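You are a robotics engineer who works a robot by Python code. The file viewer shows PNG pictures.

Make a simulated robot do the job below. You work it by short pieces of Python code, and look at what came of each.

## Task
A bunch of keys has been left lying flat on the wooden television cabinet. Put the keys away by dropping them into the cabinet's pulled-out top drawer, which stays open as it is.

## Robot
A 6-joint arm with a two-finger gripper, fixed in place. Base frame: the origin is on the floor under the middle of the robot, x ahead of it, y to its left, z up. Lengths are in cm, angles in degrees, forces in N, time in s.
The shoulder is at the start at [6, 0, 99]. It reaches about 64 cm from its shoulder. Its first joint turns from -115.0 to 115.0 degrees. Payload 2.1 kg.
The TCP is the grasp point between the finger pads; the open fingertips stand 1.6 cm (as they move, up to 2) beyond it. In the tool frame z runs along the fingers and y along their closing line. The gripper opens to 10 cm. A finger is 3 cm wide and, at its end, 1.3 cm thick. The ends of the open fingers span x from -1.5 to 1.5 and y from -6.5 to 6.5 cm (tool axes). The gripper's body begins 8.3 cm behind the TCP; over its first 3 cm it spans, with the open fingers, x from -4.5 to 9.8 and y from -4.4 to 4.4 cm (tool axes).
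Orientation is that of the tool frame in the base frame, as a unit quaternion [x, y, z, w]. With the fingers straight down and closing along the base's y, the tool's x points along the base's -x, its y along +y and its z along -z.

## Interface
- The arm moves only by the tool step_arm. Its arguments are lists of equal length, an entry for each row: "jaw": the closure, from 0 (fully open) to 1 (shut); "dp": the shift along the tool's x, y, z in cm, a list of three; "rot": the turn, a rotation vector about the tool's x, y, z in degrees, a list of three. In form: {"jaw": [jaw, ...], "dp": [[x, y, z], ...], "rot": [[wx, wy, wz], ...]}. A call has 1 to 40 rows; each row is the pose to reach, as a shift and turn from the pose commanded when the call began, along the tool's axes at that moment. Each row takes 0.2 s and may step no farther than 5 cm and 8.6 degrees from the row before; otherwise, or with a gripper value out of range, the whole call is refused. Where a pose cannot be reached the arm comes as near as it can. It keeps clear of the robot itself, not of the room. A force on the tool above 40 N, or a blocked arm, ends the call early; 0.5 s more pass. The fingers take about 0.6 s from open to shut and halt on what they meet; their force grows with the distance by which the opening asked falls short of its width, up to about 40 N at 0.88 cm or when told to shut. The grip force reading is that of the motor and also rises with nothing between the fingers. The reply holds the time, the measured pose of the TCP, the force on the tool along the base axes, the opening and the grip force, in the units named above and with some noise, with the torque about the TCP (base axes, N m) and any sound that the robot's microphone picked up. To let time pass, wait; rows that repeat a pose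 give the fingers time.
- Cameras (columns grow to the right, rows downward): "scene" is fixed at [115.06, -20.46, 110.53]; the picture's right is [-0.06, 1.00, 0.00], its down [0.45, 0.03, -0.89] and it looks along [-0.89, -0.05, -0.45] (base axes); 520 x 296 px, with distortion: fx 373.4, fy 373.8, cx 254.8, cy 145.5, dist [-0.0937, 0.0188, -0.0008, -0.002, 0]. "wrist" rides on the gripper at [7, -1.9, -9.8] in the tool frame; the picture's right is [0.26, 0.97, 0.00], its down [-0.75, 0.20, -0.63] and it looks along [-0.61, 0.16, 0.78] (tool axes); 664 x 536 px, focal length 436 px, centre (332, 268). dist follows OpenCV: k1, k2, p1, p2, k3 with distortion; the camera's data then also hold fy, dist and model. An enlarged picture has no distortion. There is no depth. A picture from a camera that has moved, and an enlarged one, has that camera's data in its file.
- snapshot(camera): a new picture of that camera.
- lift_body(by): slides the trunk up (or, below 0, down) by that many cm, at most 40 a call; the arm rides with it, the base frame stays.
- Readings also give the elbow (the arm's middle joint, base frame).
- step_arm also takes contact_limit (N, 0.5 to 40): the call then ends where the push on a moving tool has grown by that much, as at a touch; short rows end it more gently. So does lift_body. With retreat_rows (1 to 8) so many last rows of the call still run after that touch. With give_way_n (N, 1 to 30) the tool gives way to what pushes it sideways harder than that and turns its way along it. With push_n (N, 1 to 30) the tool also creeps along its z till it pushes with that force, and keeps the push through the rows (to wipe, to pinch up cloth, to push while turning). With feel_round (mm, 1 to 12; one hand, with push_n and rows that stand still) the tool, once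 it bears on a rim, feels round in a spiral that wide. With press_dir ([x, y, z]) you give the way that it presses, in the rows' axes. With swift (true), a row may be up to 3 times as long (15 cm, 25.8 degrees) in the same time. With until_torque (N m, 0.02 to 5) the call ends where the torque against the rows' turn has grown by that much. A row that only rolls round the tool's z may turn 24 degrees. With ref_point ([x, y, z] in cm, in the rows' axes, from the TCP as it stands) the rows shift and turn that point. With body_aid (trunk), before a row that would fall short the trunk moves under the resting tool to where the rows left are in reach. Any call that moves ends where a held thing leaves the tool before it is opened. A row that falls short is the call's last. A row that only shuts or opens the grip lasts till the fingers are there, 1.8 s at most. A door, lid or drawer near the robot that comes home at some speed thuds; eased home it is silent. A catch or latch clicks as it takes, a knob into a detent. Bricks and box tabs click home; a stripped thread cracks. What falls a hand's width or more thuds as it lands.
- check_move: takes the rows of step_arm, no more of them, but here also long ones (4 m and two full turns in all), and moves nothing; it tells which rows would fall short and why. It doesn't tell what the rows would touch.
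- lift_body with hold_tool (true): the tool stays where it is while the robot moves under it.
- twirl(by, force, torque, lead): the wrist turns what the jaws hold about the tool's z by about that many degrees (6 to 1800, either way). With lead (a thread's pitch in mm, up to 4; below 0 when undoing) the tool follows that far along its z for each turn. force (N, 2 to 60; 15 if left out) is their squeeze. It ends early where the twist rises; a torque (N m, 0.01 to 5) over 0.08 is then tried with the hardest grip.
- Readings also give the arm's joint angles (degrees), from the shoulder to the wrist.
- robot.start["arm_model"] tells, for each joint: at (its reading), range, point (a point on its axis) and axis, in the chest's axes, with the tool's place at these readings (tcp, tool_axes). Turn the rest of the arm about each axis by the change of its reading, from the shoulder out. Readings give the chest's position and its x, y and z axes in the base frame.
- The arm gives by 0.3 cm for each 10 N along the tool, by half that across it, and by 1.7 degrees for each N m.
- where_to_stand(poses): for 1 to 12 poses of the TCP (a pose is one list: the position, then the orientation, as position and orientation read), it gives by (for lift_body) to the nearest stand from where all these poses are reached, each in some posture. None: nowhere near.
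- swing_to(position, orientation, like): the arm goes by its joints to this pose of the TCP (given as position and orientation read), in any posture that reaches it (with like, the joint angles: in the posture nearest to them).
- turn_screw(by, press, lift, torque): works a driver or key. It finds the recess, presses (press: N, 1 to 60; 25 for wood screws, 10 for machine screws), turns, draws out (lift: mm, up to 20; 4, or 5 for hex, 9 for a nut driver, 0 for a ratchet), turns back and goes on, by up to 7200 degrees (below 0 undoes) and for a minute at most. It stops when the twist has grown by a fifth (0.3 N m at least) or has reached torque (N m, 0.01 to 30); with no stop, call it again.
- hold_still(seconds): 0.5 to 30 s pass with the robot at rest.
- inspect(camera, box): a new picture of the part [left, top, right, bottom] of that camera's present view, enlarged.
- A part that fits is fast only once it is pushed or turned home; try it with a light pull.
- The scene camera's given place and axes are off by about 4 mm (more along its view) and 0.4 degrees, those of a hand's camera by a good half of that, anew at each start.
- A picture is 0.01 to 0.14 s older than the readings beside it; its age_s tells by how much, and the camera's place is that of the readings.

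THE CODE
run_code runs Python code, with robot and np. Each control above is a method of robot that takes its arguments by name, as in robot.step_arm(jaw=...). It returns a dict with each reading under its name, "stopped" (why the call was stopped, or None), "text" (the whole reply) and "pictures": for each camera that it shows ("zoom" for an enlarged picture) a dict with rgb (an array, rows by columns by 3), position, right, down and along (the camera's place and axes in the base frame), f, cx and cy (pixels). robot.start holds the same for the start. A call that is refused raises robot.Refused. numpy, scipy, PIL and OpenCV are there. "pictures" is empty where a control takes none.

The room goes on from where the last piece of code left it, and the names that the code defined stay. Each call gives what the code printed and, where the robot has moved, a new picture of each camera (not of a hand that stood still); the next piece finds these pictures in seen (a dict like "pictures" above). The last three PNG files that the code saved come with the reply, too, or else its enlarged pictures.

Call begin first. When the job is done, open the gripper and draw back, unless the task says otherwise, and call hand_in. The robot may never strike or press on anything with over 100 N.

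Request:
begin()

```text
The code runs in /workdir/runs/start0.
time_s: 0.0
position: [25.62, -28.39, 87.28]
orientation: [0.001, 1.0, 0.0, 0.001]
wrist_force: [0.7, 0.6, 0.0]
moment: [0.0, 0.03, 0.01]
opening: 10.01
grip_force: 0.0
joint angles: [55.3, 35.2, 0.0, 80.0, 0.0, 64.8, -55.2]
elbow: [14.31, -12.09, 115.28]
trunk travel left (down, up): [-62.5, 36.5]
chest position: [0.07, 0.04, 99.1]
chest axes: [[1.0, -0.0002, 0.0], [0.0002, 1.0, 0.0], [0.0, 0.0, 1.0]]
at 0 s; pictures: scene, wrist
```

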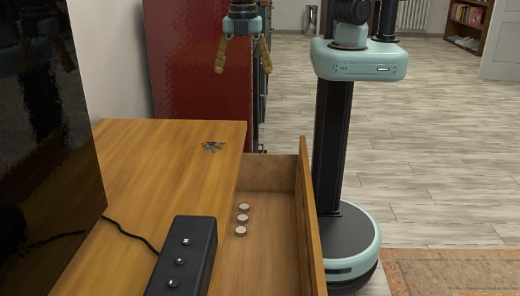

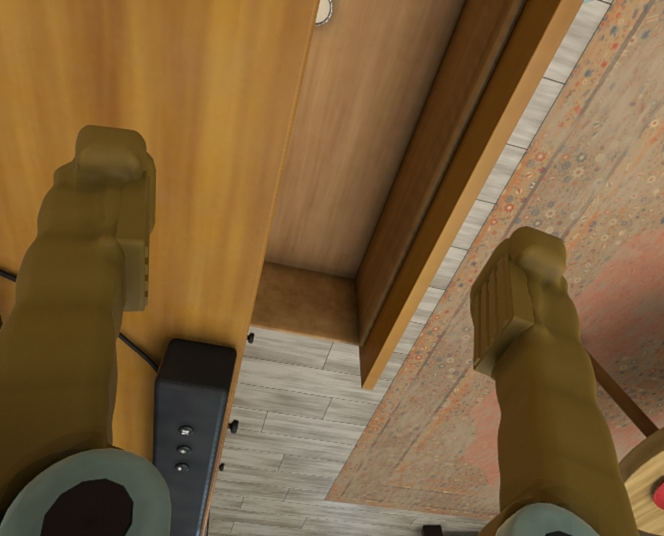

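```python
import pprint
for k,v in robot.start.items():
    if k=='pictures':
        for c,p in v.items():
            print(c,{a:(b if a!='rgb' else b.shape) for a,b in p.items()})
    else: print(k, v)
r=robot.inspect(camera='scene', box=[180,120,260,170])
r2=robot.inspect(camera='scene', box=[160,100,340,296])
print(r['text'])
```

```text
stopped None
text time_s: 0.0
position: [25.62, -28.39, 87.28]
orientation: [0.001, 1.0, 0.0, 0.001]
wrist_force: [0.7, 0.6, 0.0]
moment: [0.0, 0.03, 0.01]
opening: 10.01
grip_force: 0.0
joint angles: [55.3, 35.2, 0.0, 80.0, 0.0, 64.8, -55.2]
elbow: [14.31, -12.09, 115.28]
trunk travel left (down, up): [-62.5, 36.5]
chest position: [0.07, 0.04, 99.1]
chest axes: [[1.0, -0.0002, 0.0], [0.0002, 1.0, 0.0], [0.0, 0.0, 1.0]]
time_s 0.0
position [25.62, -28.39, 87.28]
orientation [0.001, 1.0, 0.0, 0.001]
wrist_force [0.7, 0.6, 0.0]
moment [0.0, 0.03, 0.01]
opening 10.01
grip_force 0.0
joint angles [55.3, 35.2, 0.0, 80.0, 0.0, 64.8, -55.2]
elbow [14.31, -12.09, 115.28]
trunk travel left (down, up) [-62.5, 36.5]
chest position [0.07, 0.04, 99.1]
chest axes [[1.0, -0.0002, 0.0], [0.0002, 1.0, 0.0], [0.0, 0.0, 1.0]]
scene {'position': array([115.06, -20.46, 110.53]), 'right': array([-0.0559,  0.9984,  0.    ]), 'down': array([ 0.4457,  0.025 , -0.8948]), 'along': array([-0.8934, -0.0501, -0.4464]), 'f': 373.4, 'cx': 254.8, 'cy': 145.5, 'fy': 373.8, 'dist': array([-0.0937,  0.0188, -0.0008, -0.002 ,  0.    ]), 'model': 'radial', 'age_s': 0.055, 'rgb': (296, 520, 3)}
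wrist {'position': array([ 18.57, -30.3 ,  97.14]), 'right': array([-0.2576,  0.9663,  0.0017]), 'down': array([0.7516, 0.1993, 0.6289]), 'along': array([ 0.6073,  0.1632, -0.7775]), 'f': 436.5, 'cx': 332.0, 'cy': 268.0, 'age_s': 0.025, 'rgb': (536, 664, 3)}
arm_model {'at': [55.25, 35.16, 0.0, 80.02, 0.0, 64.82, -55.24], 'range': [[-112.0, 112.0], [-18.0, 155.0], [0.0, 0.0], [2.0, 147.0], [-164.0, 164.0], [-115.0, 115.0], [-172.0, 172.0]], 'point': [[6.0, 0.0, -10.0], [6.0, 0.0, 0.0], [8.15, -3.1, 5.36], [14.57, -12.35, 16.13], [18.62, -18.2, 16.1], [25.69, -28.39, 10.27], [25.69, -28.39, 3.27]], 'axis': [[0.0, 0.0, -1.0], [0.8216, 0.57, 0.0], [0.0, 0.0, 0.0], [0.8216, 0.57, 0.0], [0.5158, -0.7435, -0.4255], [0.8216, 0.57, 0.0], [0.0, 0.0, -1.0]], 'slides': [False, False, False, False, False, False, False], 'tcp': [25.69, -28.39, -11.73], 'tool_axes': [[-1.0, 0.0002, 0.0], [0.0002, 1.0, 0.0], [0.0, 0.0, -1.0]]}
5.88 times; it has an f, cx and cy of its own
at 0 s; pictures: 002_zoom.png, 003_zoom.png
```

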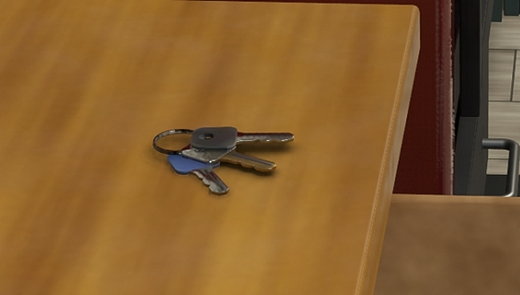

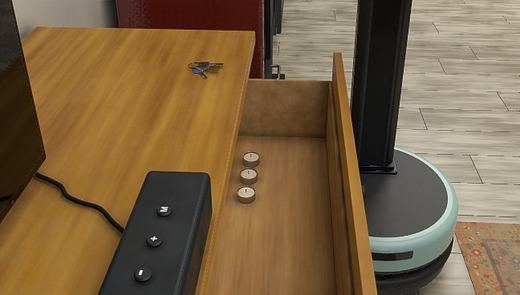

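```python
import cv2
from scipy.spatial.transform import Rotation as Rot
from PIL import Image
def ray(p,u,v):
    if 'dist' in p and p.get('dist') is not None and np.any(p['dist']):
        K=np.array([[p['f'],0,p['cx']],[0,p.get('fy',p['f']),p['cy']],[0,0,1]])
        x,y=cv2.undistortPoints(np.array([[[u,v]]],float),K,np.array(p['dist']))[0,0]
    else:
        x=(u-p['cx'])/p['f']; y=(v-p['cy'])/p.get('fy',p['f'])
    d=np.array(p['along'])+x*np.array(p['right'])+y*np.array(p['down'])
    return np.array(p['position'],float), d/np.linalg.norm(d)
def onz(p,u,v,z):
    o,d=ray(p,u,v); return o+d*(z-o[2])/d[2]
def tri(*rs):
    A=np.zeros((3,3));b=np.zeros(3)
    for o,d in rs:
        M=np.eye(3)-np.outer(d,d);A+=M;b+=M@o
    X=np.linalg.solve(A,b)
    return X,[np.linalg.norm(np.cross(X-o,d)) for o,d in rs]
def proj(p,X):
    v=np.array(X,float)-np.array(p['position']); z=v@p['along']; x=v@p['right']/z; y=v@p['down']/z
    if 'dist' in p and p.get('dist') is not None:
        k1,k2,p1,p2,k3=p['dist']; r2=x*x+y*y; s=1+k1*r2+k2*r2*r2+k3*r2**3
        x,y=x*s+2*p1*x*y+p2*(r2+2*x*x), y*s+p1*(r2+2*y*y)+2*p2*x*y
    return np.array([p['cx']+p['f']*x,p['cy']+p.get('fy',p['f'])*y])
S=robot.start['pictures']['scene'];W=robot.start['pictures']['wrist']
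Z1=r['pictures']['zoom'];Z2=r2['pictures']['zoom']
print('M button',tri(ray(Z2,164,210),ray(W,186,431)))
print('+ button',tri(ray(Z2,154,240),ray(W,183,449)))
print('- button',tri(ray(Z2,143,273),ray(W,181,467)))
print('candle',tri(ray(Z2,246,192),ray(W,319,10)))
print('speaker corner',tri(ray(Z2,209,174),ray(W,236,349)))
print('cable',tri(ray(S,160,256),ray(W,158,369)))
for z in (58,60,62,64,66,68): print(z,onz(Z1,220,150,z), onz(Z1,417,8,z), onz(W,316,0,z),onz(W,250,325,z), onz(S,238,180,z))
```

```text
M button (array([ 68.31746873, -34.54315423,  69.35953156]), [np.float64(0.13294664731861391), np.float64(0.13294664731859798)])
+ button (array([ 72.75192346, -34.64651529,  69.2496235 ]), [np.float64(0.18173334999533847), np.float64(0.18173334999533533)])
- button (array([ 77.2115532 , -34.64067889,  69.34978879]), [np.float64(0.1950429756874256), np.float64(0.19504297568741502)])
candle (array([ 27.26881967, -29.50906043,  38.62130603]), [np.float64(0.05571431196660058), np.float64(0.05571431196659115)])
speaker corner (array([ 56.90588729, -31.1003164 ,  65.6342749 ]), [np.float64(0.21450719544097396), np.float64(0.21450719544096658)])
cable (array([ 65.91810722, -39.95132746,  63.3430796 ]), [np.float64(0.2476015508571246), np.float64(0.24760155085712382)])
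58 [ 10.61674779 -39.49070921  58.        ] [ -9.50802475 -30.43562685  58.        ] [ 23.79270664 -30.11787362  58.        ] [ 60.98121685 -29.86689244  58.        ] [ 30.69540255 -29.66708197  58.        ]
60 [ 14.59326606 -38.76614385  60.        ] [ -4.76528633 -30.05582001  60.        ] [ 23.52583354 -30.12718003  60.        ] [ 58.81406218 -29.88902364  60.        ] [ 33.90745651 -29.3165363   60.        ]
62 [ 18.56978432 -38.04157849  62.        ] [-2.25479006e-02 -2.96760132e+01  6.20000000e+01] [ 23.25896043 -30.13648643  62.        ] [ 56.64690751 -29.91115483  62.        ] [ 37.11951048 -28.96599063  62.        ]
64 [ 22.54630258 -37.31701312  64.        ] [  4.72019053 -29.29620631  64.        ] [ 22.99208733 -30.14579284  64.        ] [ 54.47975284 -29.93328603  64.        ] [ 40.33156445 -28.61544496  64.        ]
66 [ 26.52282085 -36.59244776  66.        ] [  9.46292895 -28.91639946  66.        ] [ 22.72521423 -30.15509925  66.        ] [ 52.31259817 -29.95541723  66.        ] [ 43.54361841 -28.2648993   66.        ]
68 [ 30.49933911 -35.8678824   68.        ] [ 14.20566738 -28.53659262  68.        ] [ 22.45834112 -30.16440565  68.        ] [ 50.14544351 -29.97754843  68.        ] [ 46.75567238 -27.91435363  68.        ]
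at 0 s; pictures: none, as the robot has not moved
```

```python
state={'p':np.array(robot.start['position'],float),'R':Rot.from_quat([0,1,0,0]),'jaw':0.0}
state['R']=Rot.from_quat(robot.start['orientation'])
def Rdown(yaw): # yaw about base z
    return Rot.from_euler('z',yaw,degrees=True)*Rot.from_quat([0,1,0,0])
def rows_to(p,R=None,jaw=None,step=3.0,astep=6.0,hold=0):
    p=np.array(p,float); R=state['R'] if R is None else R
    jaw=state['jaw'] if jaw is None else jaw
    d=state['R'].inv().apply(p-state['p']); w=(state['R'].inv()*R).as_rotvec(degrees=True)
    n=int(max(1,np.ceil(np.linalg.norm(d)/step),np.ceil(np.linalg.norm(w)/astep)))
    fs=[(i+1)/n for i in range(n)]+[1.0]*hold
    return dict(jaw=[float(jaw)]*len(fs),dp=[(d*f).tolist() for f in fs],rot=[(w*f).tolist() for f in fs])
def show(r):
    print({k:r.get(k) for k in ('stopped','time_s','position','orientation','wrist_force','moment','opening','grip_force','joint angles')})
    ex=[l for l in r['text'].split('\n') if not any(l.startswith(k) for k in ('time_s','position','orientation','wrist_force','moment','opening','grip_force','joint angles','elbow','trunk','chest'))]
    if ex: print('  ',ex)
def goto(p,R=None,jaw=None,step=3.0,astep=6.0,hold=0,**kw):
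    rows=rows_to(p,R,jaw,step,astep,hold)
    r=robot.step_arm(**rows,**kw)
    if jaw is not None: state['jaw']=jaw
    if r['stopped'] is None:
        state['p']=np.array(p,float)
        if R is not None: state['R']=R
    else:
        state['p']=np.array(r['position'],float); state['R']=Rot.from_quat(r['orientation'])
    show(r)
    return r
print(robot.check_move(**rows_to([13,-38,76],Rdown(0)))['text'])
r=goto([13,-38,76],Rdown(0),hold=2)
```

```text
every row is in reach
{'stopped': None, 'time_s': 2.0, 'position': [12.99, -37.96, 76.09], 'orientation': [0.001, 1.0, 0.001, 0.001], 'wrist_force': [0.0, -0.2, -0.1], 'moment': [0.02, 0.02, 0.0], 'opening': 10.01, 'grip_force': 0.2, 'joint angles': [79.7, 60.1, 0.0, 65.4, 0.1, 54.6, -79.8]}
   ['mean force: [-0.78, -0.15, -0.62]', "joints allow a turn about the tool's z of: [250.0, -90.0]"]
at 2 s; pictures: scene, wrist
```

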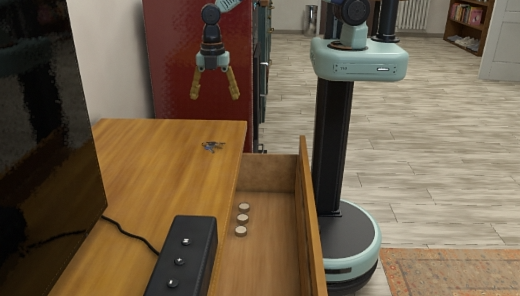

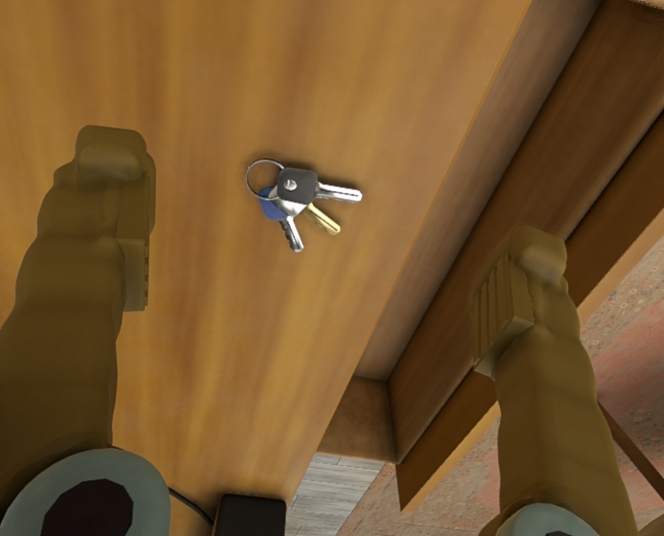

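```python
W1=seen['wrist']
a=robot.inspect(camera='wrist', box=[230,135,380,265]); ZW=a['pictures']['zoom']
b=robot.inspect(camera='scene', box=[190,132,240,162]); ZS=b['pictures']['zoom']
print({k:v for k,v in ZW.items() if k!='rgb'},ZW['rgb'].shape)
print({k:v for k,v in ZS.items() if k!='rgb'},ZS['rgb'].shape)
```

```text
{'position': array([  5.83, -39.86,  85.8 ]), 'right': array([-2.578e-01,  9.662e-01,  8.000e-04]), 'down': array([0.7499, 0.1995, 0.6308]), 'along': array([ 0.6093,  0.1632, -0.776 ]), 'f': 1799.6, 'cx': 443.3, 'cy': 548.4, 'age_s': 0.054} (536, 664, 3)
{'position': array([115.06, -20.46, 110.53]), 'right': array([-0.0559,  0.9984,  0.    ]), 'down': array([ 0.4457,  0.025 , -0.8948]), 'along': array([-0.8934, -0.0501, -0.4464]), 'f': 3668.2, 'cx': 651.5, 'cy': 132.9, 'age_s': 0.051} (295, 520, 3)
at 2 s; pictures: 007_zoom.png, 008_zoom.png
```

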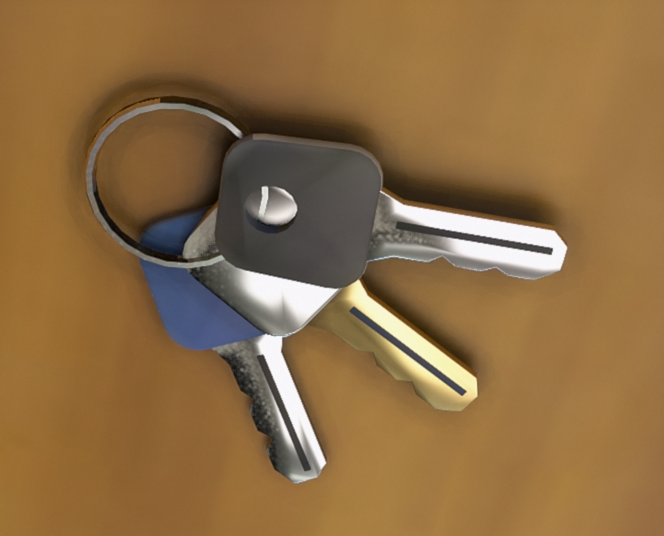

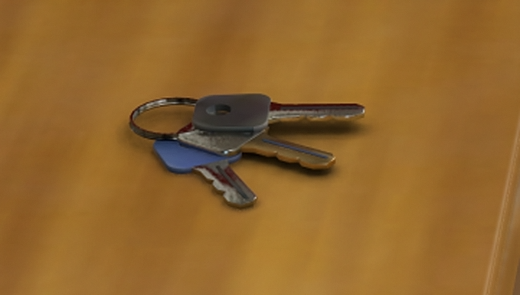

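```python
pts={'tip1':((366,109),(567,250)),'tip2':((331,160),(471,400)),'tip3':((245,203),(310,478)),'hole':((219,108),(270,208)),'ringleft':((131,119),(89,190))}
for k,(s,w) in pts.items(): print(k,tri(ray(ZS,*s),ray(ZW,*w)))
outl={'ring_top':(165,99),'ring_left':(87,180),'ring_bot':(180,265),'g_tl':(243,135),'g_tr':(375,155),'g_br':(355,285),'g_bl':(218,250),'blue_l':(142,235),'blue_b':(180,347),'blue_r':(265,335),'mid_b':(285,335),'tip1':(567,250),'tip2':(471,400),'tip3':(310,478)}
for k,w in outl.items(): print(k,onz(ZW,*w,60.5).round(2))
for uv in [(531,0),(356,372),(290,505)]: print(onz(W1,*uv,60))
```

```text
tip1 (array([ 18.11318783, -34.52690312,  62.61113095]), [np.float64(0.15750600324712466), np.float64(0.15750600324711722)])
tip2 (array([ 21.1405841 , -35.15707804,  62.44320097]), [np.float64(0.14480177220504686), np.float64(0.14480177220503695)])
tip3 (array([ 23.46146927, -37.28004296,  62.20522659]), [np.float64(0.11175217752680007), np.float64(0.11175217752679424)])
hole (array([ 18.48013699, -38.8614441 ,  62.73392105]), [np.float64(0.16608938019619168), np.float64(0.16608938019619335)])
ringleft (array([ 18.95745417, -41.41385167,  62.55414481]), [np.float64(0.16855012627693294), np.float64(0.16855012627694532)])
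ring_top [ 18.35 -40.84  60.5 ]
ring_left [ 19.99 -41.79  60.5 ]
ring_bot [ 21.12 -40.14  60.5 ]
g_tl [ 18.62 -39.59  60.5 ]
g_tr [ 18.43 -37.56  60.5 ]
g_br [ 20.75 -37.34  60.5 ]
g_bl [ 20.69 -39.6   60.5 ]
blue_l [ 20.73 -40.81  60.5 ]
blue_b [ 22.66 -39.87  60.5 ]
blue_r [ 22.06 -38.56  60.5 ]
mid_b [ 21.98 -38.24  60.5 ]
tip1 [ 19.25 -34.21  60.5 ]
tip2 [ 22.44 -34.92  60.5 ]
tip3 [ 24.76 -37.21  60.5 ]
[  6.52549869 -29.18437804  60.        ]
[ 37.73847556 -28.97951127  60.        ]
[ 67.79009907 -29.23536157  60.        ]
at 2 s; pictures: none, as the robot has not moved
```

```python
def ortho(p,z,x0,x1,y0,y1,s=60,grid=1):
    ys=np.arange(y0,y1,1/s); xs=np.arange(x0,x1,1/s)
    Y,X=np.meshgrid(ys,xs)   # rows: x down, cols: y right
    V=np.stack([X,Y,np.full_like(X,z)],-1)-np.array(p['position'])
    zz=V@p['along']; u=p['cx']+p['f']*(V@p['right'])/zz; v=p['cy']+p.get('fy',p['f'])*(V@p['down'])/zz
    im=cv2.remap(np.ascontiguousarray(p['rgb']),u.astype('f4'),v.astype('f4'),cv2.INTER_LINEAR)
    for x in np.arange(np.ceil(x0),x1,grid):
        yy=int((x-x0)*s); cv2.line(im,(0,yy),(12,yy),(255,255,255),1); cv2.putText(im,f'{x:g}',(14,yy+4),0,0.4,(255,255,255),1)
    for y in np.arange(np.ceil(y0),y1,grid):
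        xx=int((y-y0)*s); cv2.line(im,(xx,0),(xx,12),(255,255,255),1); cv2.putText(im,f'{y:g}',(xx-14,24),0,0.4,(255,255,255),1)
    for x in np.arange(np.ceil(x0),x1,grid):
        for y in np.arange(np.ceil(y0),y1,grid):
            cv2.circle(im,(int((y-y0)*s),int((x-x0)*s)),1,(0,255,0),-1)
    return im
im=ortho(ZW,62.4,15,25,-44,-33)
Image.fromarray(im).save('o.png')
```

```text
at 2 s; pictures: o.png
```

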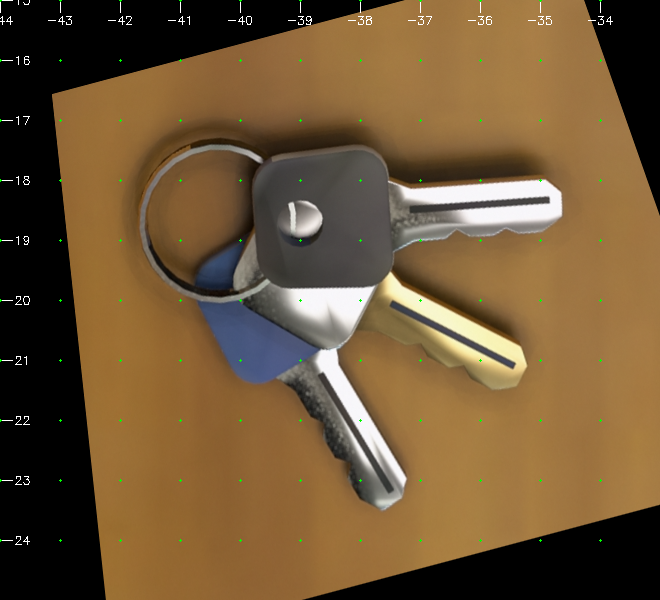

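```python
YAW=62.0
print(robot.check_move(**rows_to([19.3,-39.05,69],Rdown(YAW)))['text'])
r=goto([19.3,-39.05,74],Rdown(YAW),jaw=0.35)
r=goto([19.3,-39.05,68],Rdown(YAW),step=1.5,hold=2)
```

```text
every row is in reach
{'stopped': None, 'time_s': 4.6, 'position': [19.37, -39.03, 74.04], 'orientation': [-0.518, 0.855, 0.001, -0.002], 'wrist_force': [-0.7, 0.0, 0.3], 'moment': [0.01, 0.01, 0.01], 'opening': 6.5, 'grip_force': 0.0, 'joint angles': [70.9, 74.3, 0.0, 41.3, -0.2, 64.5, -133.2]}
   ["joints allow a turn about the tool's z of: [300.0, -40.0]"]
{'stopped': None, 'time_s': 5.9, 'position': [19.37, -39.12, 67.96], 'orientation': [-0.516, 0.856, 0.0, -0.002], 'wrist_force': [-0.2, -0.1, -0.9], 'moment': [0.02, -0.01, 0.03], 'opening': 6.5, 'grip_force': 0.1, 'joint angles': [71.1, 92.1, 0.0, 21.1, -0.2, 66.8, -133.2]}
   ['mean force: [0.08, -0.34, -0.28]', "joints allow a turn about the tool's z of: [300.0, -40.0]"]
at 6 s; pictures: scene, wrist
```

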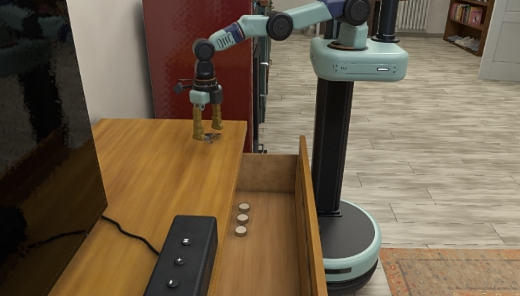

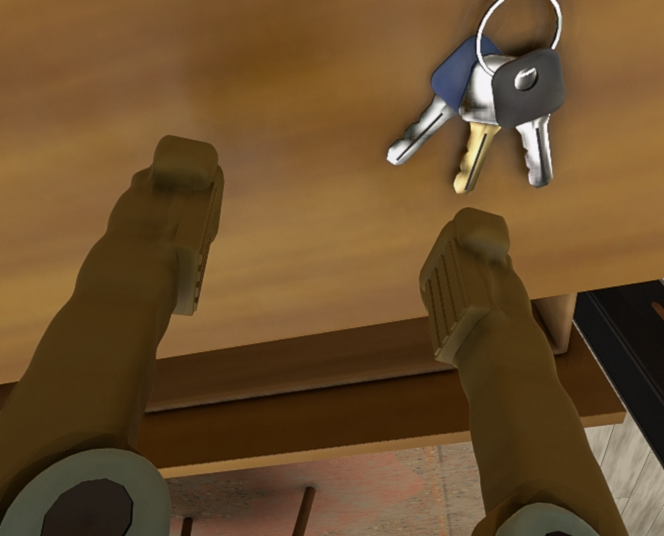

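```python
W2=seen['wrist']; print({k:v for k,v in W2.items() if k!='rgb'})
print({k:v for k,v in W1.items() if k!='rgb'})
p2={'tip1':(540,186),'tip2':(461,193),'tip3':(391,161),'hole':(526,78)}
for k,w2 in p2.items():
    s,w=pts[k]
    print(k,'w1w2',tri(ray(ZW,*w),ray(W2,*w2)),'s-w2',tri(ray(ZS,*s),ray(W2,*w2)))
print(proj(W2,[18.48,-38.86,62.7]))
b=robot.inspect(camera='scene', box=[170,100,260,160])
```

```text
{'position': array([ 17.76, -46.29,  77.86]), 'right': array([-0.9748,  0.223 ,  0.0033]), 'down': array([0.1755, 0.7577, 0.6285]), 'along': array([ 0.1376,  0.6133, -0.7778]), 'f': 436.5, 'cx': 332.0, 'cy': 268.0, 'age_s': 0.023}
{'position': array([  5.83, -39.86,  85.8 ]), 'right': array([-2.578e-01,  9.662e-01,  8.000e-04]), 'down': array([0.7499, 0.1995, 0.6308]), 'along': array([ 0.6093,  0.1632, -0.776 ]), 'f': 436.5, 'cx': 332.0, 'cy': 268.0, 'age_s': 0.054}
tip1 w1w2 (array([ 14.18308887, -37.68961783,  67.87435074]), [np.float64(1.9765746352064015), np.float64(1.9765746352064155)]) s-w2 (array([ 10.70922737, -35.01000633,  59.43951323]), [np.float64(0.5642762100883841), np.float64(0.5642762100883918)])
tip2 w1w2 (array([ 16.31677863, -38.05398352,  67.86561731]), [np.float64(1.89330642371299), np.float64(1.893306423712975)]) s-w2 (array([ 14.32195317, -35.5549308 ,  59.45044933]), [np.float64(0.6371102811668237), np.float64(0.637110281166835)])
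tip3 w1w2 (array([ 18.05499893, -39.5245721 ,  67.79413221]), [np.float64(1.7863089552527058), np.float64(1.7863089552527145)]) s-w2 (array([ 17.24771233, -37.77478375,  59.29746556]), [np.float64(0.5867530617384742), np.float64(0.5867530617384752)])
hole w1w2 (array([ 14.75655344, -40.90455491,  68.06519804]), [np.float64(1.8223550469594043), np.float64(1.8223550469594192)]) s-w2 (array([ 11.34299605, -39.80686613,  59.36674499]), [np.float64(0.26107487464167867), np.float64(0.26107487464167317)])
[356.0181782  167.89425046]
at 6 s; pictures: 013_zoom.png
```

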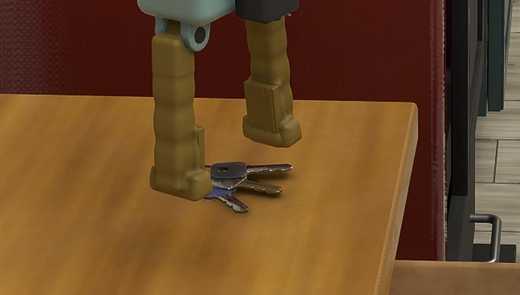

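```python
h=robot.hold_still(seconds=1.5); show(h)
b=robot.inspect(camera='scene', box=[185,122,235,152]); ZS2=b['pictures']['zoom']
a=robot.inspect(camera='wrist', box=[370,0,600,200]); ZW2=a['pictures']['zoom']
print({k:v for k,v in ZS2.items() if k!='rgb'})
```

```text
{'stopped': None, 'time_s': 7.5, 'position': [19.38, -39.15, 67.99], 'orientation': [-0.516, 0.856, 0.0, -0.002], 'wrist_force': [-0.6, 0.2, -0.2], 'moment': [0.03, 0.0, -0.03], 'opening': 6.5, 'grip_force': 0.1, 'joint angles': [71.1, 92.0, 0.0, 21.2, -0.2, 66.7, -133.2]}
   ['mean force: [-0.11, 0.08, -0.2]']
{'position': array([115.06, -20.46, 110.53]), 'right': array([-0.0559,  0.9984,  0.    ]), 'down': array([ 0.4457,  0.025 , -0.8948]), 'along': array([-0.8934, -0.0501, -0.4464]), 'f': 3668.2, 'cx': 700.7, 'cy': 231.3, 'age_s': 0.049}
at 8 s; pictures: scene, wrist, 015_zoom.png, 016_zoom.png
```

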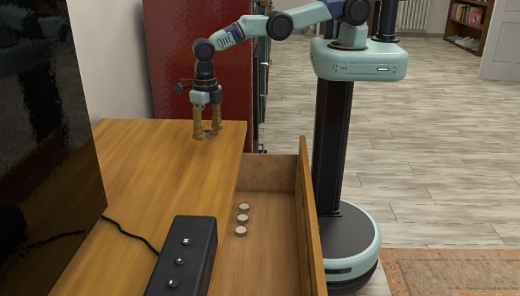

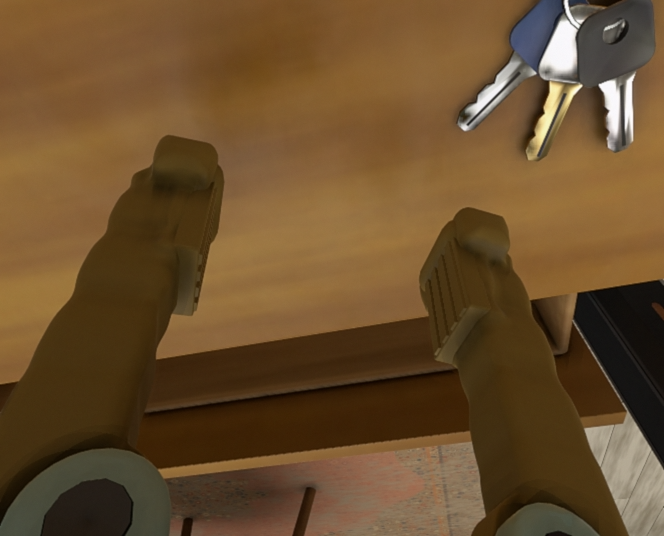

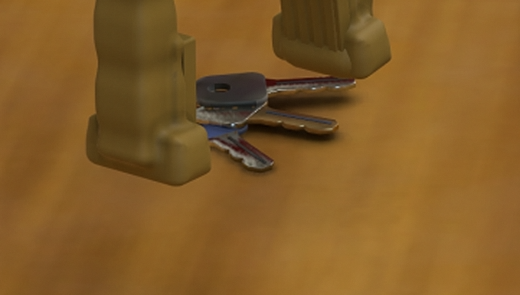

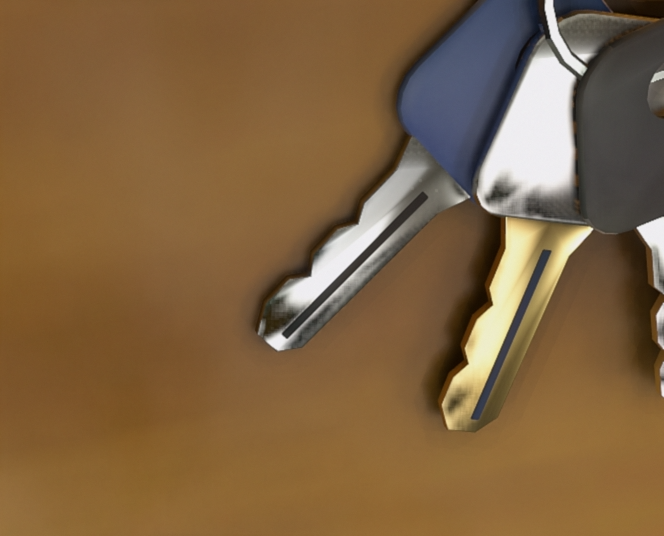

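```python
W3=seen['wrist']
p3={'tip1':((355,83),(620,150)),'tip2':((338,127),(534,160)),'tip3':((268,166),(461,127)),'hole':((220,88),(615,32))}
for k,(s,w) in p3.items(): print(k,tri(ray(ZS2,*s),ray(W3,*w)))
print('edge',[onz(W3,*uv,62).round(2) for uv in [(0,384),(170,358),(420,318),(660,280)]])
print('edge',[onz(W1,*uv,62).round(2) for uv in [(531,0),(356,372),(290,505)]])
c=robot.snapshot(camera='wrist'); print(c['text'])
```

```text
tip1 (array([  8.87697136, -37.40076436,  62.54023903]), [np.float64(0.1003448934175816), np.float64(0.1003448934175837)])
tip2 (array([ 11.85408914, -37.54753279,  62.33242557]), [np.float64(0.0616798748533838), np.float64(0.061679874853399604)])
tip3 (array([ 14.45841405, -39.36094067,  62.14588241]), [np.float64(0.02694809688633785), np.float64(0.026948096886338136)])
hole (array([  9.74424275, -41.60595103,  62.61032963]), [np.float64(0.0661755149130134), np.float64(0.06617551491301861)])
edge [array([ 41.75, -29.61,  62.  ]), array([ 30.87, -29.52,  62.  ]), array([ 16.9 , -29.54,  62.  ]), array([  5.42, -29.52,  62.  ])]
edge [array([  6.47, -30.01,  62.  ]), array([ 35.26, -29.82,  62.  ]), array([ 62.99, -30.06,  62.  ])]
taken
at 8 s; pictures: none, as the robot has not moved
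```

```python
r=goto([19.3,-39.05,73],step=2.5)
YAW=70.0
r=goto([10.7,-41.6,73],Rdown(YAW),hold=2)
A=robot.snapshot(camera='wrist')['pictures']['wrist']
h=robot.hold_still(seconds=3)
B=robot.snapshot(camera='wrist')['pictures']['wrist']
Image.fromarray(np.hstack([A['rgb'],B['rgb']])).save('ab.png')
print(np.abs(A['rgb'].astype(int)-B['rgb']).max(2).clip(0,255).__gt__(40).sum())
```

```text
{'stopped': None, 'time_s': 8.3, 'position': [19.25, -39.17, 73.04], 'orientation': [-0.516, 0.856, -0.001, -0.002], 'wrist_force': [-0.2, -0.3, 0.3], 'moment': [0.01, 0.01, 0.01], 'opening': 6.5, 'grip_force': 0.1, 'joint angles': [71.2, 75.8, 0.0, 41.1, -0.2, 63.0, -133.3]}
   ["joints allow a turn about the tool's z of: [300.0, -40.0]"]
{'stopped': None, 'time_s': 9.5, 'position': [10.7, -41.78, 72.98], 'orientation': [-0.576, 0.818, 0.001, 0.0], 'wrist_force': [1.6, -0.2, -0.6], 'moment': [0.0, 0.01, 0.04], 'opening': 6.5, 'grip_force': 0.0, 'joint angles': [83.6, 81.0, 0.0, 30.2, -0.1, 68.8, -153.8]}
   ['mean force: [-0.55, -0.36, 0.02]', "joints allow a turn about the tool's z of: [320.0, -10.0]"]
452
at 13 s; pictures: scene, wrist, ab.png
```

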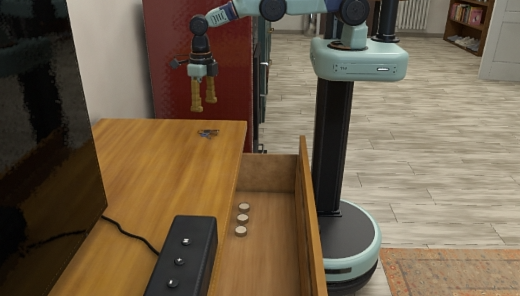

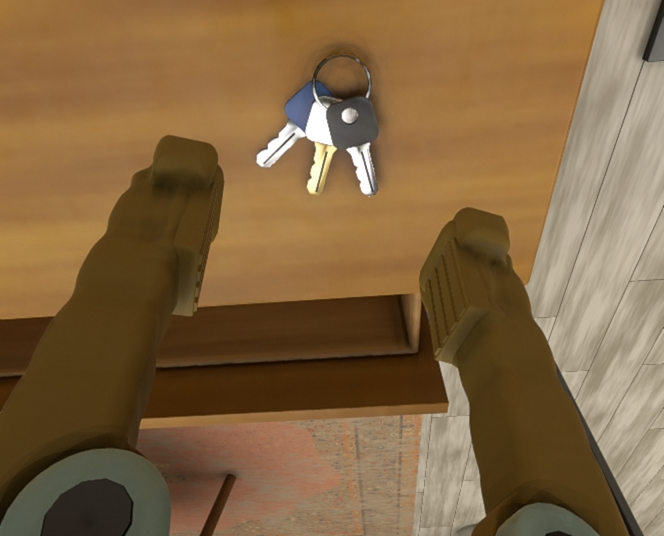

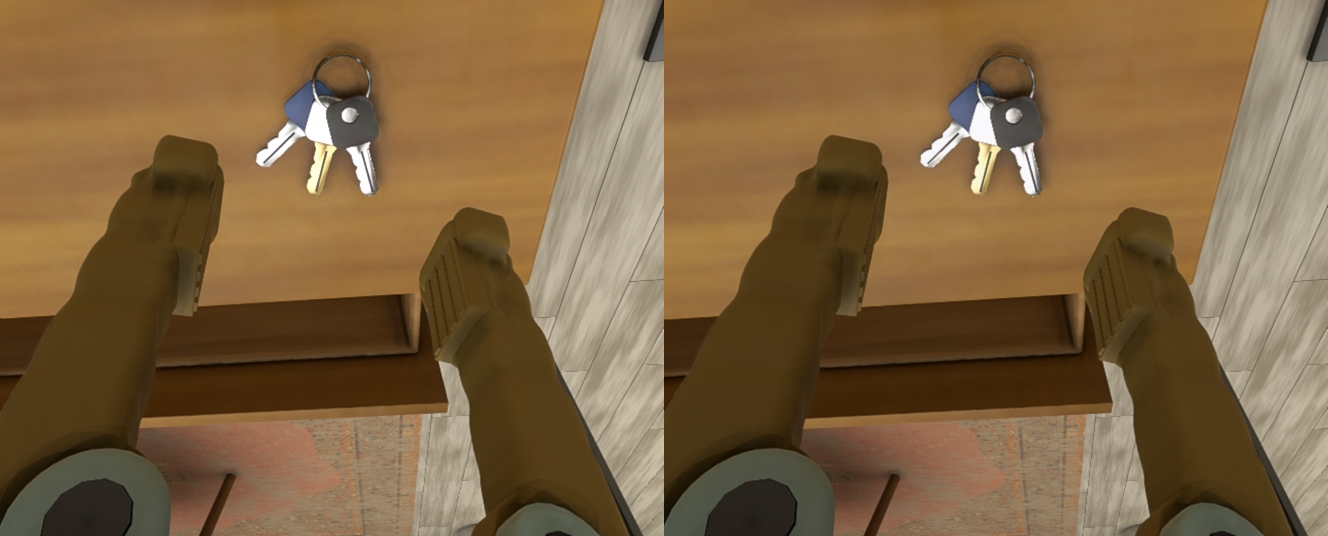

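```python
a=robot.inspect(camera='wrist', box=[240,40,400,210]); ZW3=a['pictures']['zoom']
b=robot.inspect(camera='scene', box=[185,118,235,148]); ZS3=b['pictures']['zoom']
im=ortho(ZW3,62.35,6,16,-47,-36)
Image.fromarray(im).save('o.png')
Image.fromarray(ZS3['rgb']).save('s.png')
print(robot.check_move(**rows_to([10.7,-41.6,63.3],Rdown(YAW)))['text'])
print(robot.where_to_stand(poses=[[10.7,-41.6,63.3,*Rdown(YAW).as_quat()],[25,-21,44,*Rdown(0).as_quat()]])['text'])
print('chest bottom front', [onz(S,360,80,z).round(1) for z in (76,78,80,82)])
```

```text
would fall short: row 2, 3, 4 (row 2: the arm is stretched; short by 1.3 cm and 0.0 degrees; the last pose is in reach with the trunk moved by -10.0 cm; with body_aid the robot looks for a place from which the rows are in reach)
by: None
chest bottom front [array([-3.5,  7.1, 76. ]), array([ 3.4,  5.5, 78. ]), array([10.3,  3.9, 80. ]), array([17.1,  2.3, 82. ])]
at 13 s; pictures: scene, wrist, o.png, s.png
```

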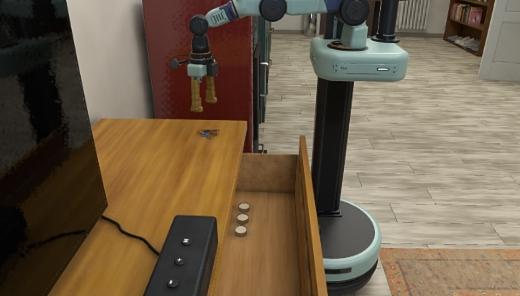

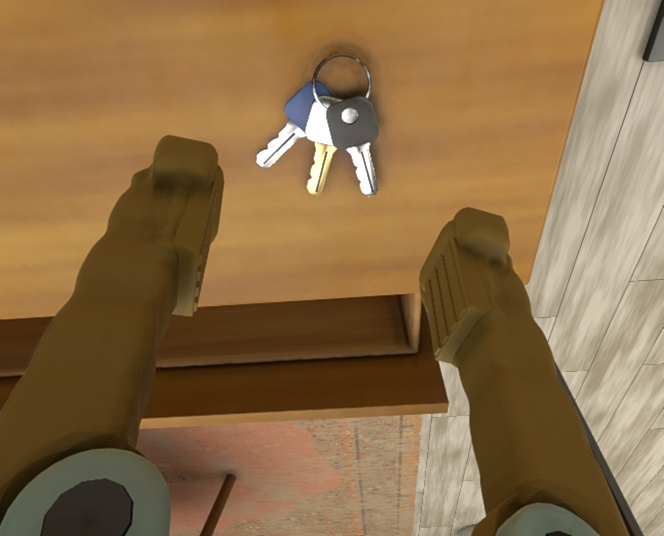

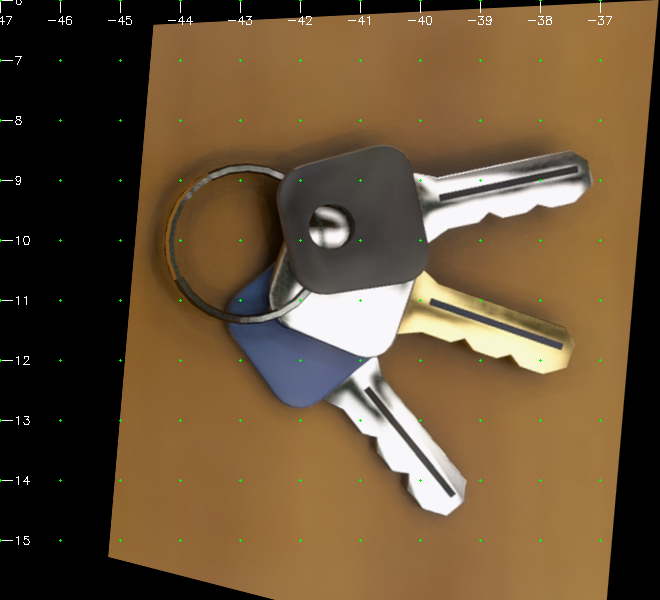

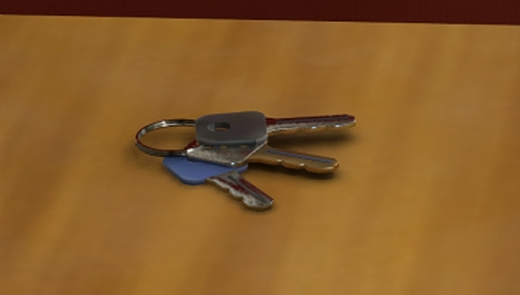

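```python
r=robot.lift_body(by=-9,hold_tool=True); show(r); print(r['text'])
print(robot.check_move(**rows_to([10.55,-41.5,63.0],Rdown(YAW)))['text'])
r=goto([10.55,-41.5,66.5],Rdown(YAW),step=1.5,hold=2)
```

```text
{'stopped': None, 'time_s': 14.5, 'position': [10.71, -41.71, 73.05], 'orientation': [-0.575, 0.818, 0.0, -0.001], 'wrist_force': [0.2, 0.1, -0.7], 'moment': [0.01, -0.03, 0.01], 'opening': 6.5, 'grip_force': 0.1, 'joint angles': [83.5, 70.3, 0.0, 27.3, -0.2, 82.3, -153.7]}
time_s: 14.5
position: [10.71, -41.71, 73.05]
orientation: [-0.575, 0.818, 0.0, -0.001]
wrist_force: [0.2, 0.1, -0.7]
moment: [0.01, -0.03, 0.01]
opening: 6.5
grip_force: 0.1
joint angles: [83.5, 70.3, 0.0, 27.3, -0.2, 82.3, -153.7]
elbow: [8.36, -21.29, 94.58]
trunk travel left (down, up): [-53.5, 45.5]
chest position: [0.01, 0.01, 90.19]
chest axes: [[1.0, 0.0, 0.0001], [0.0, 1.0, 0.0001], [-0.0001, -0.0001, 1.0]]
every row is in reach
{'stopped': None, 'time_s': 16.0, 'position': [10.72, -41.63, 66.45], 'orientation': [-0.575, 0.818, 0.001, -0.001], 'wrist_force': [0.0, -0.1, 0.2], 'moment': [0.0, 0.01, 0.0], 'opening': 6.5, 'grip_force': 0.0, 'joint angles': [83.7, 75.5, 0.0, 35.3, -0.2, 69.2, -153.9]}
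   ['mean force: [-0.33, -0.34, -0.49]', "joints allow a turn about the tool's z of: [320.0, -10.0]"]
at 16 s; pictures: scene, wrist
```

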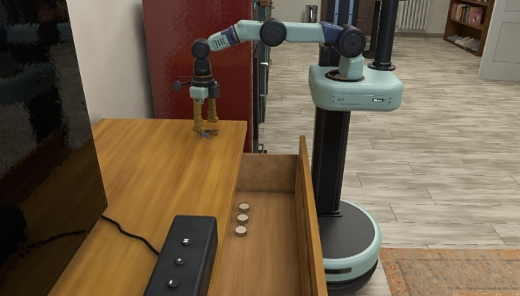

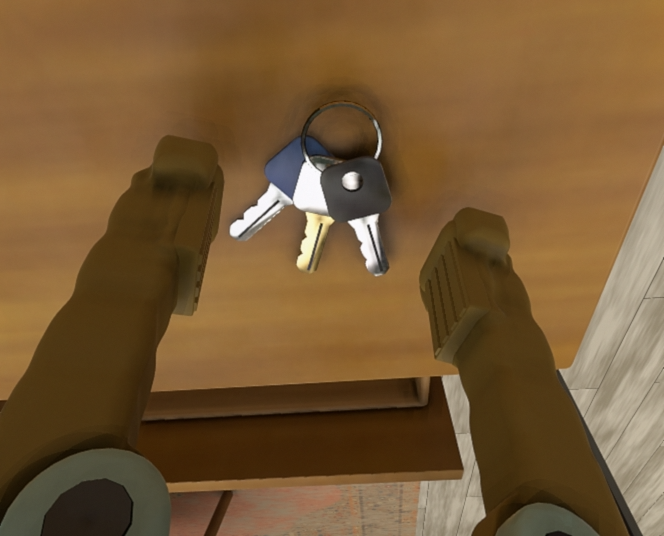

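```python
W4=seen['wrist']
print('hole',tri(ray(W4,352,181),ray(B,350,115),ray(ZS3,219,126)))
r=goto([10.5,-41.45,64.8],step=0.6,jaw=0.4,hold=2,contact_limit=4)
if r['stopped'] is None:
    r=goto([10.5,-41.45,63.0],step=0.1,contact_limit=3)
```

```text
hole (array([  9.7847153 , -41.64856077,  62.64367979]), [np.float64(0.03507987775162296), np.float64(0.022475308418248612), np.float64(0.04244090921174784)])
{'stopped': None, 'time_s': 17.2, 'position': [10.36, -41.48, 64.78], 'orientation': [-0.576, 0.818, 0.001, -0.001], 'wrist_force': [-0.5, -0.3, 0.3], 'moment': [-0.02, 0.0, 0.01], 'opening': 6.0, 'grip_force': 0.0, 'joint angles': [83.8, 78.7, 0.0, 33.5, -0.2, 68.0, -154.0]}
   ['mean force: [0.12, 0.04, 0.09]', "joints allow a turn about the tool's z of: [320.0, -10.0]"]
{'stopped': "stopped in row 11: the force on the tool changed by as much as was asked; the commanded pose now lies on the row's line, as far along as the tool got", 'time_s': 19.9, 'position': [10.58, -41.65, 63.96], 'orientation': [-0.576, 0.818, 0.001, 0.0], 'wrist_force': [0.1, -0.3, 0.2], 'moment': [0.01, -0.03, -0.04], 'opening': 6.0, 'grip_force': 0.0, 'joint angles': [83.8, 81.1, 0.0, 30.5, -0.1, 68.5, -154.0]}
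   ["joints allow a turn about the tool's z of: [320.0, -10.0]", "stopped in row 11: the force on the tool changed by as much as was asked; the commanded pose now lies on the row's line, as far along as the tool got"]
at 20 s; pictures: scene, wrist
```

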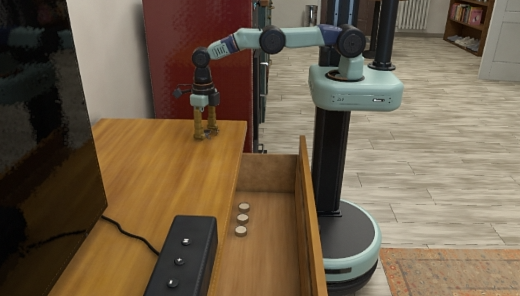

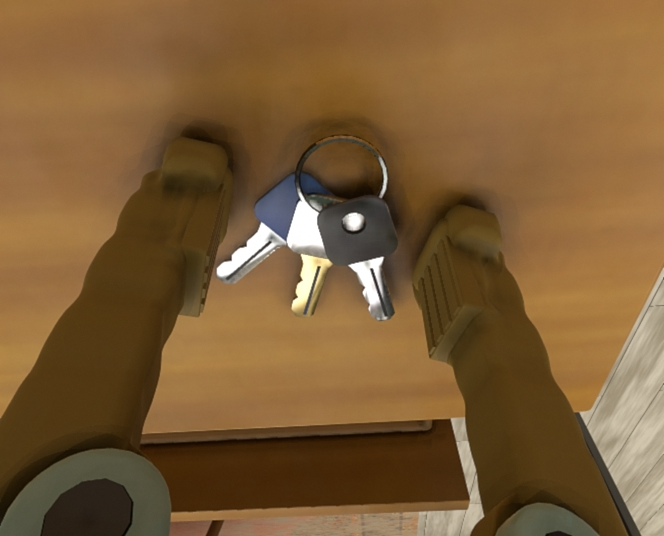

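```python
js=[0.44,0.48,0.52,0.55,0.58,0.61,0.62,0.62,0.62]
r=robot.step_arm(jaw=js,dp=[[0,0,0]]*len(js),rot=[[0,0,0]]*len(js)); show(r); state['jaw']=0.62
b=robot.inspect(camera='scene', box=[185,115,235,148])
```

```text
{'stopped': None, 'time_s': 28.1, 'position': [10.49, -41.68, 64.29], 'orientation': [-0.576, 0.817, -0.003, -0.001], 'wrist_force': [0.1, 0.9, 10.3], 'moment': [0.0, 0.02, -0.03], 'opening': 3.85, 'grip_force': 0.0, 'joint angles': [84.0, 79.4, 0.0, 33.3, 0.0, 67.2, -154.2]}
   ['mean force: [-0.26, 0.38, 7.73]', "joints allow a turn about the tool's z of: [320.0, -10.0]"]
at 28 s; pictures: scene, wrist, 038_zoom.png
```

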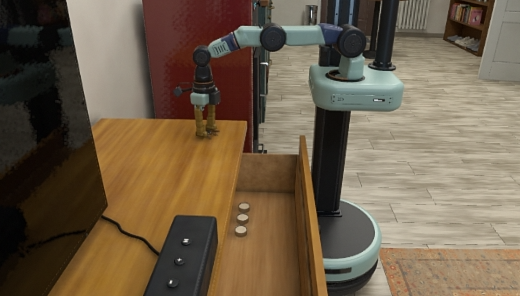

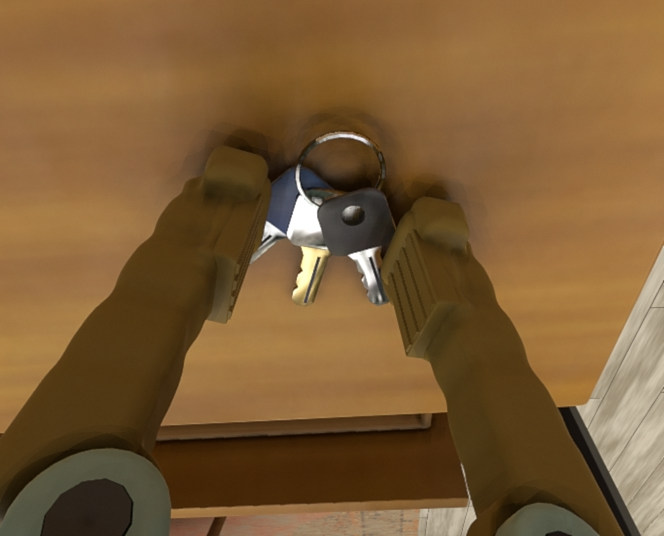

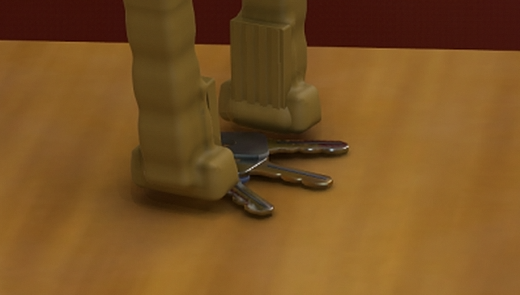

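```python
a=robot.inspect(camera='wrist', box=[190,110,480,330])
a=robot.inspect(camera='wrist', box=[200,135,320,270])
a=robot.inspect(camera='wrist', box=[340,175,460,310])
```

```text
at 28 s; pictures: 040_zoom.png, 041_zoom.png, 042_zoom.png
```

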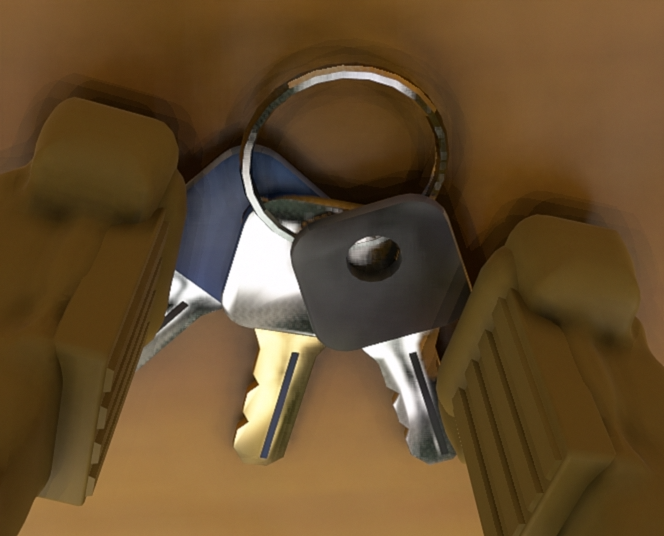

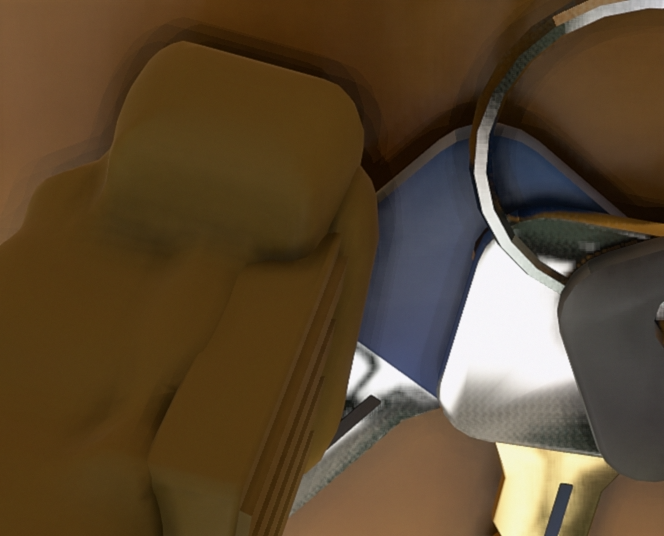

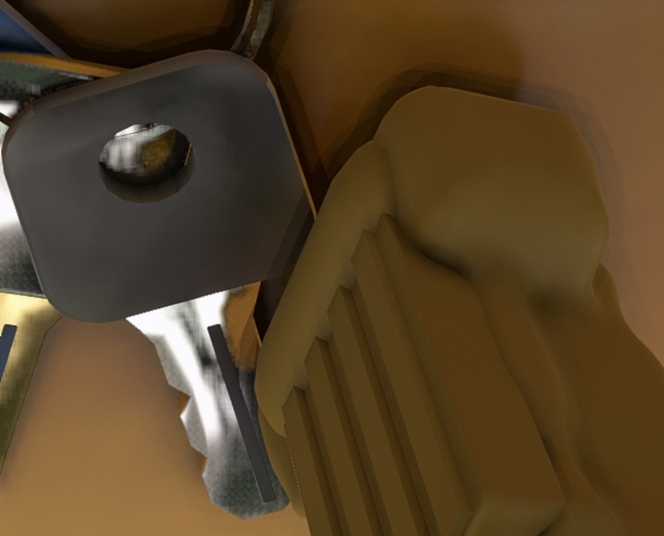

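```python
state['p']=np.array([10.58,-41.65,63.96])
r=goto([10.58,-41.65,64.3],jaw=0.62)
r=goto([10.58,-41.65,64.3],jaw=0.35,hold=1)
r=goto([10.58,-41.65,69],step=1.5)
r=goto([10.2,-40.8,70],Rdown(0),jaw=0.15,hold=2)
b=robot.inspect(camera='scene', box=[180,92,240,142])
```

```text
{'stopped': None, 'time_s': 28.5, 'position': [10.52, -41.68, 64.32], 'orientation': [-0.575, 0.818, -0.002, -0.001], 'wrist_force': [-1.3, 1.0, 3.6], 'moment': [-0.01, 0.01, -0.01], 'opening': 3.85, 'grip_force': 0.0, 'joint angles': [83.9, 78.5, 0.0, 34.7, 0.0, 66.5, -154.1]}
   ["joints allow a turn about the tool's z of: [320.0, -10.0]"]
{'stopped': None, 'time_s': 29.7, 'position': [10.34, -41.54, 64.28], 'orientation': [-0.576, 0.818, 0.002, 0.001], 'wrist_force': [0.2, -0.7, 0.3], 'moment': [0.01, 0.03, -0.01], 'opening': 6.49, 'grip_force': 0.1, 'joint angles': [83.9, 80.3, 0.0, 31.2, 0.0, 68.7, -154.2]}
   ['mean force: [0.1, 0.0, 1.07]', "joints allow a turn about the tool's z of: [320.0, -10.0]"]
{'stopped': None, 'time_s': 30.9, 'position': [10.42, -41.4, 69.02], 'orientation': [-0.575, 0.818, 0.002, 0.001], 'wrist_force': [-0.5, 0.5, -1.0], 'moment': [0.01, -0.02, -0.02], 'opening': 6.49, 'grip_force': 0.0, 'joint angles': [83.9, 71.7, 0.0, 35.6, 0.0, 72.9, -154.2]}
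   ["joints allow a turn about the tool's z of: [320.0, -10.0]"]
{'stopped': None, 'time_s': 33.8, 'position': [10.03, -40.77, 69.96], 'orientation': [0.002, 1.0, -0.002, -0.002], 'wrist_force': [0.1, -0.8, -0.3], 'moment': [0.01, 0.02, 0.0], 'opening': 8.47, 'grip_force': 0.0, 'joint angles': [84.2, 65.0, 0.0, 47.1, -0.1, 67.8, -84.0]}
   ['mean force: [0.15, -0.18, 0.21]', "joints allow a turn about the tool's z of: [250.0, -80.0]"]
at 34 s; pictures: scene, wrist, 047_zoom.png
```

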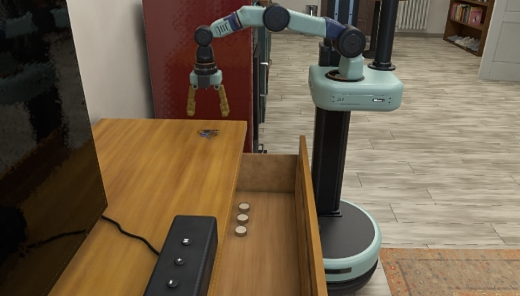

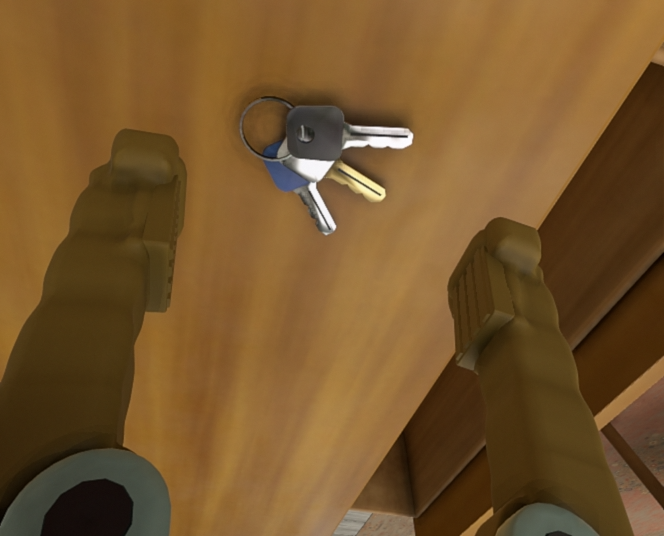

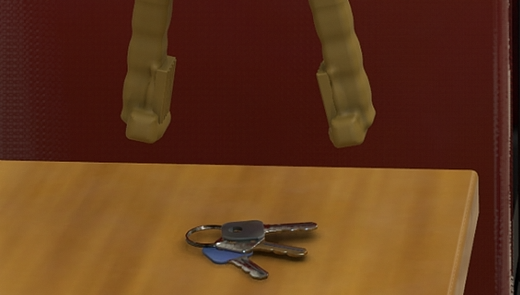

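```python
ims=[];prof={}
for j in (0.15,0.35,0.55,0.65,0.8,1.0):
    r=robot.step_arm(jaw=[j,j],dp=[[0,0,0]]*2,rot=[[0,0,0]]*2); state['jaw']=j
    z=robot.inspect(camera='scene', box=[176,78,240,122])['pictures']['zoom']
    prof[j]=(z,r['opening'],r['position'],robot.snapshot(camera='wrist')['pictures']['wrist'])
    im=z['rgb'].copy()
    im=np.clip(im.astype(float)*1.6,0,255).astype('u1')
    p=np.array(r['position'])
    for s in (-1,1):
        for dz in (0,-2):
            u=proj(z,p+[0,s*r['opening']/2,dz]); cv2.circle(im,(int(u[0]),int(u[1])),2,(0,255,0),-1)
    cv2.putText(im,str(r['opening']),(70,20),0,0.6,(255,255,255),1)
    ims.append(im[:,60:460])
Image.fromarray(np.vstack([np.hstack(ims[:3]),np.hstack(ims[3:])])).resize((1800,885),Image.LANCZOS).save('prof.png')
```

```text
at 39 s; pictures: scene, wrist, prof.png
```

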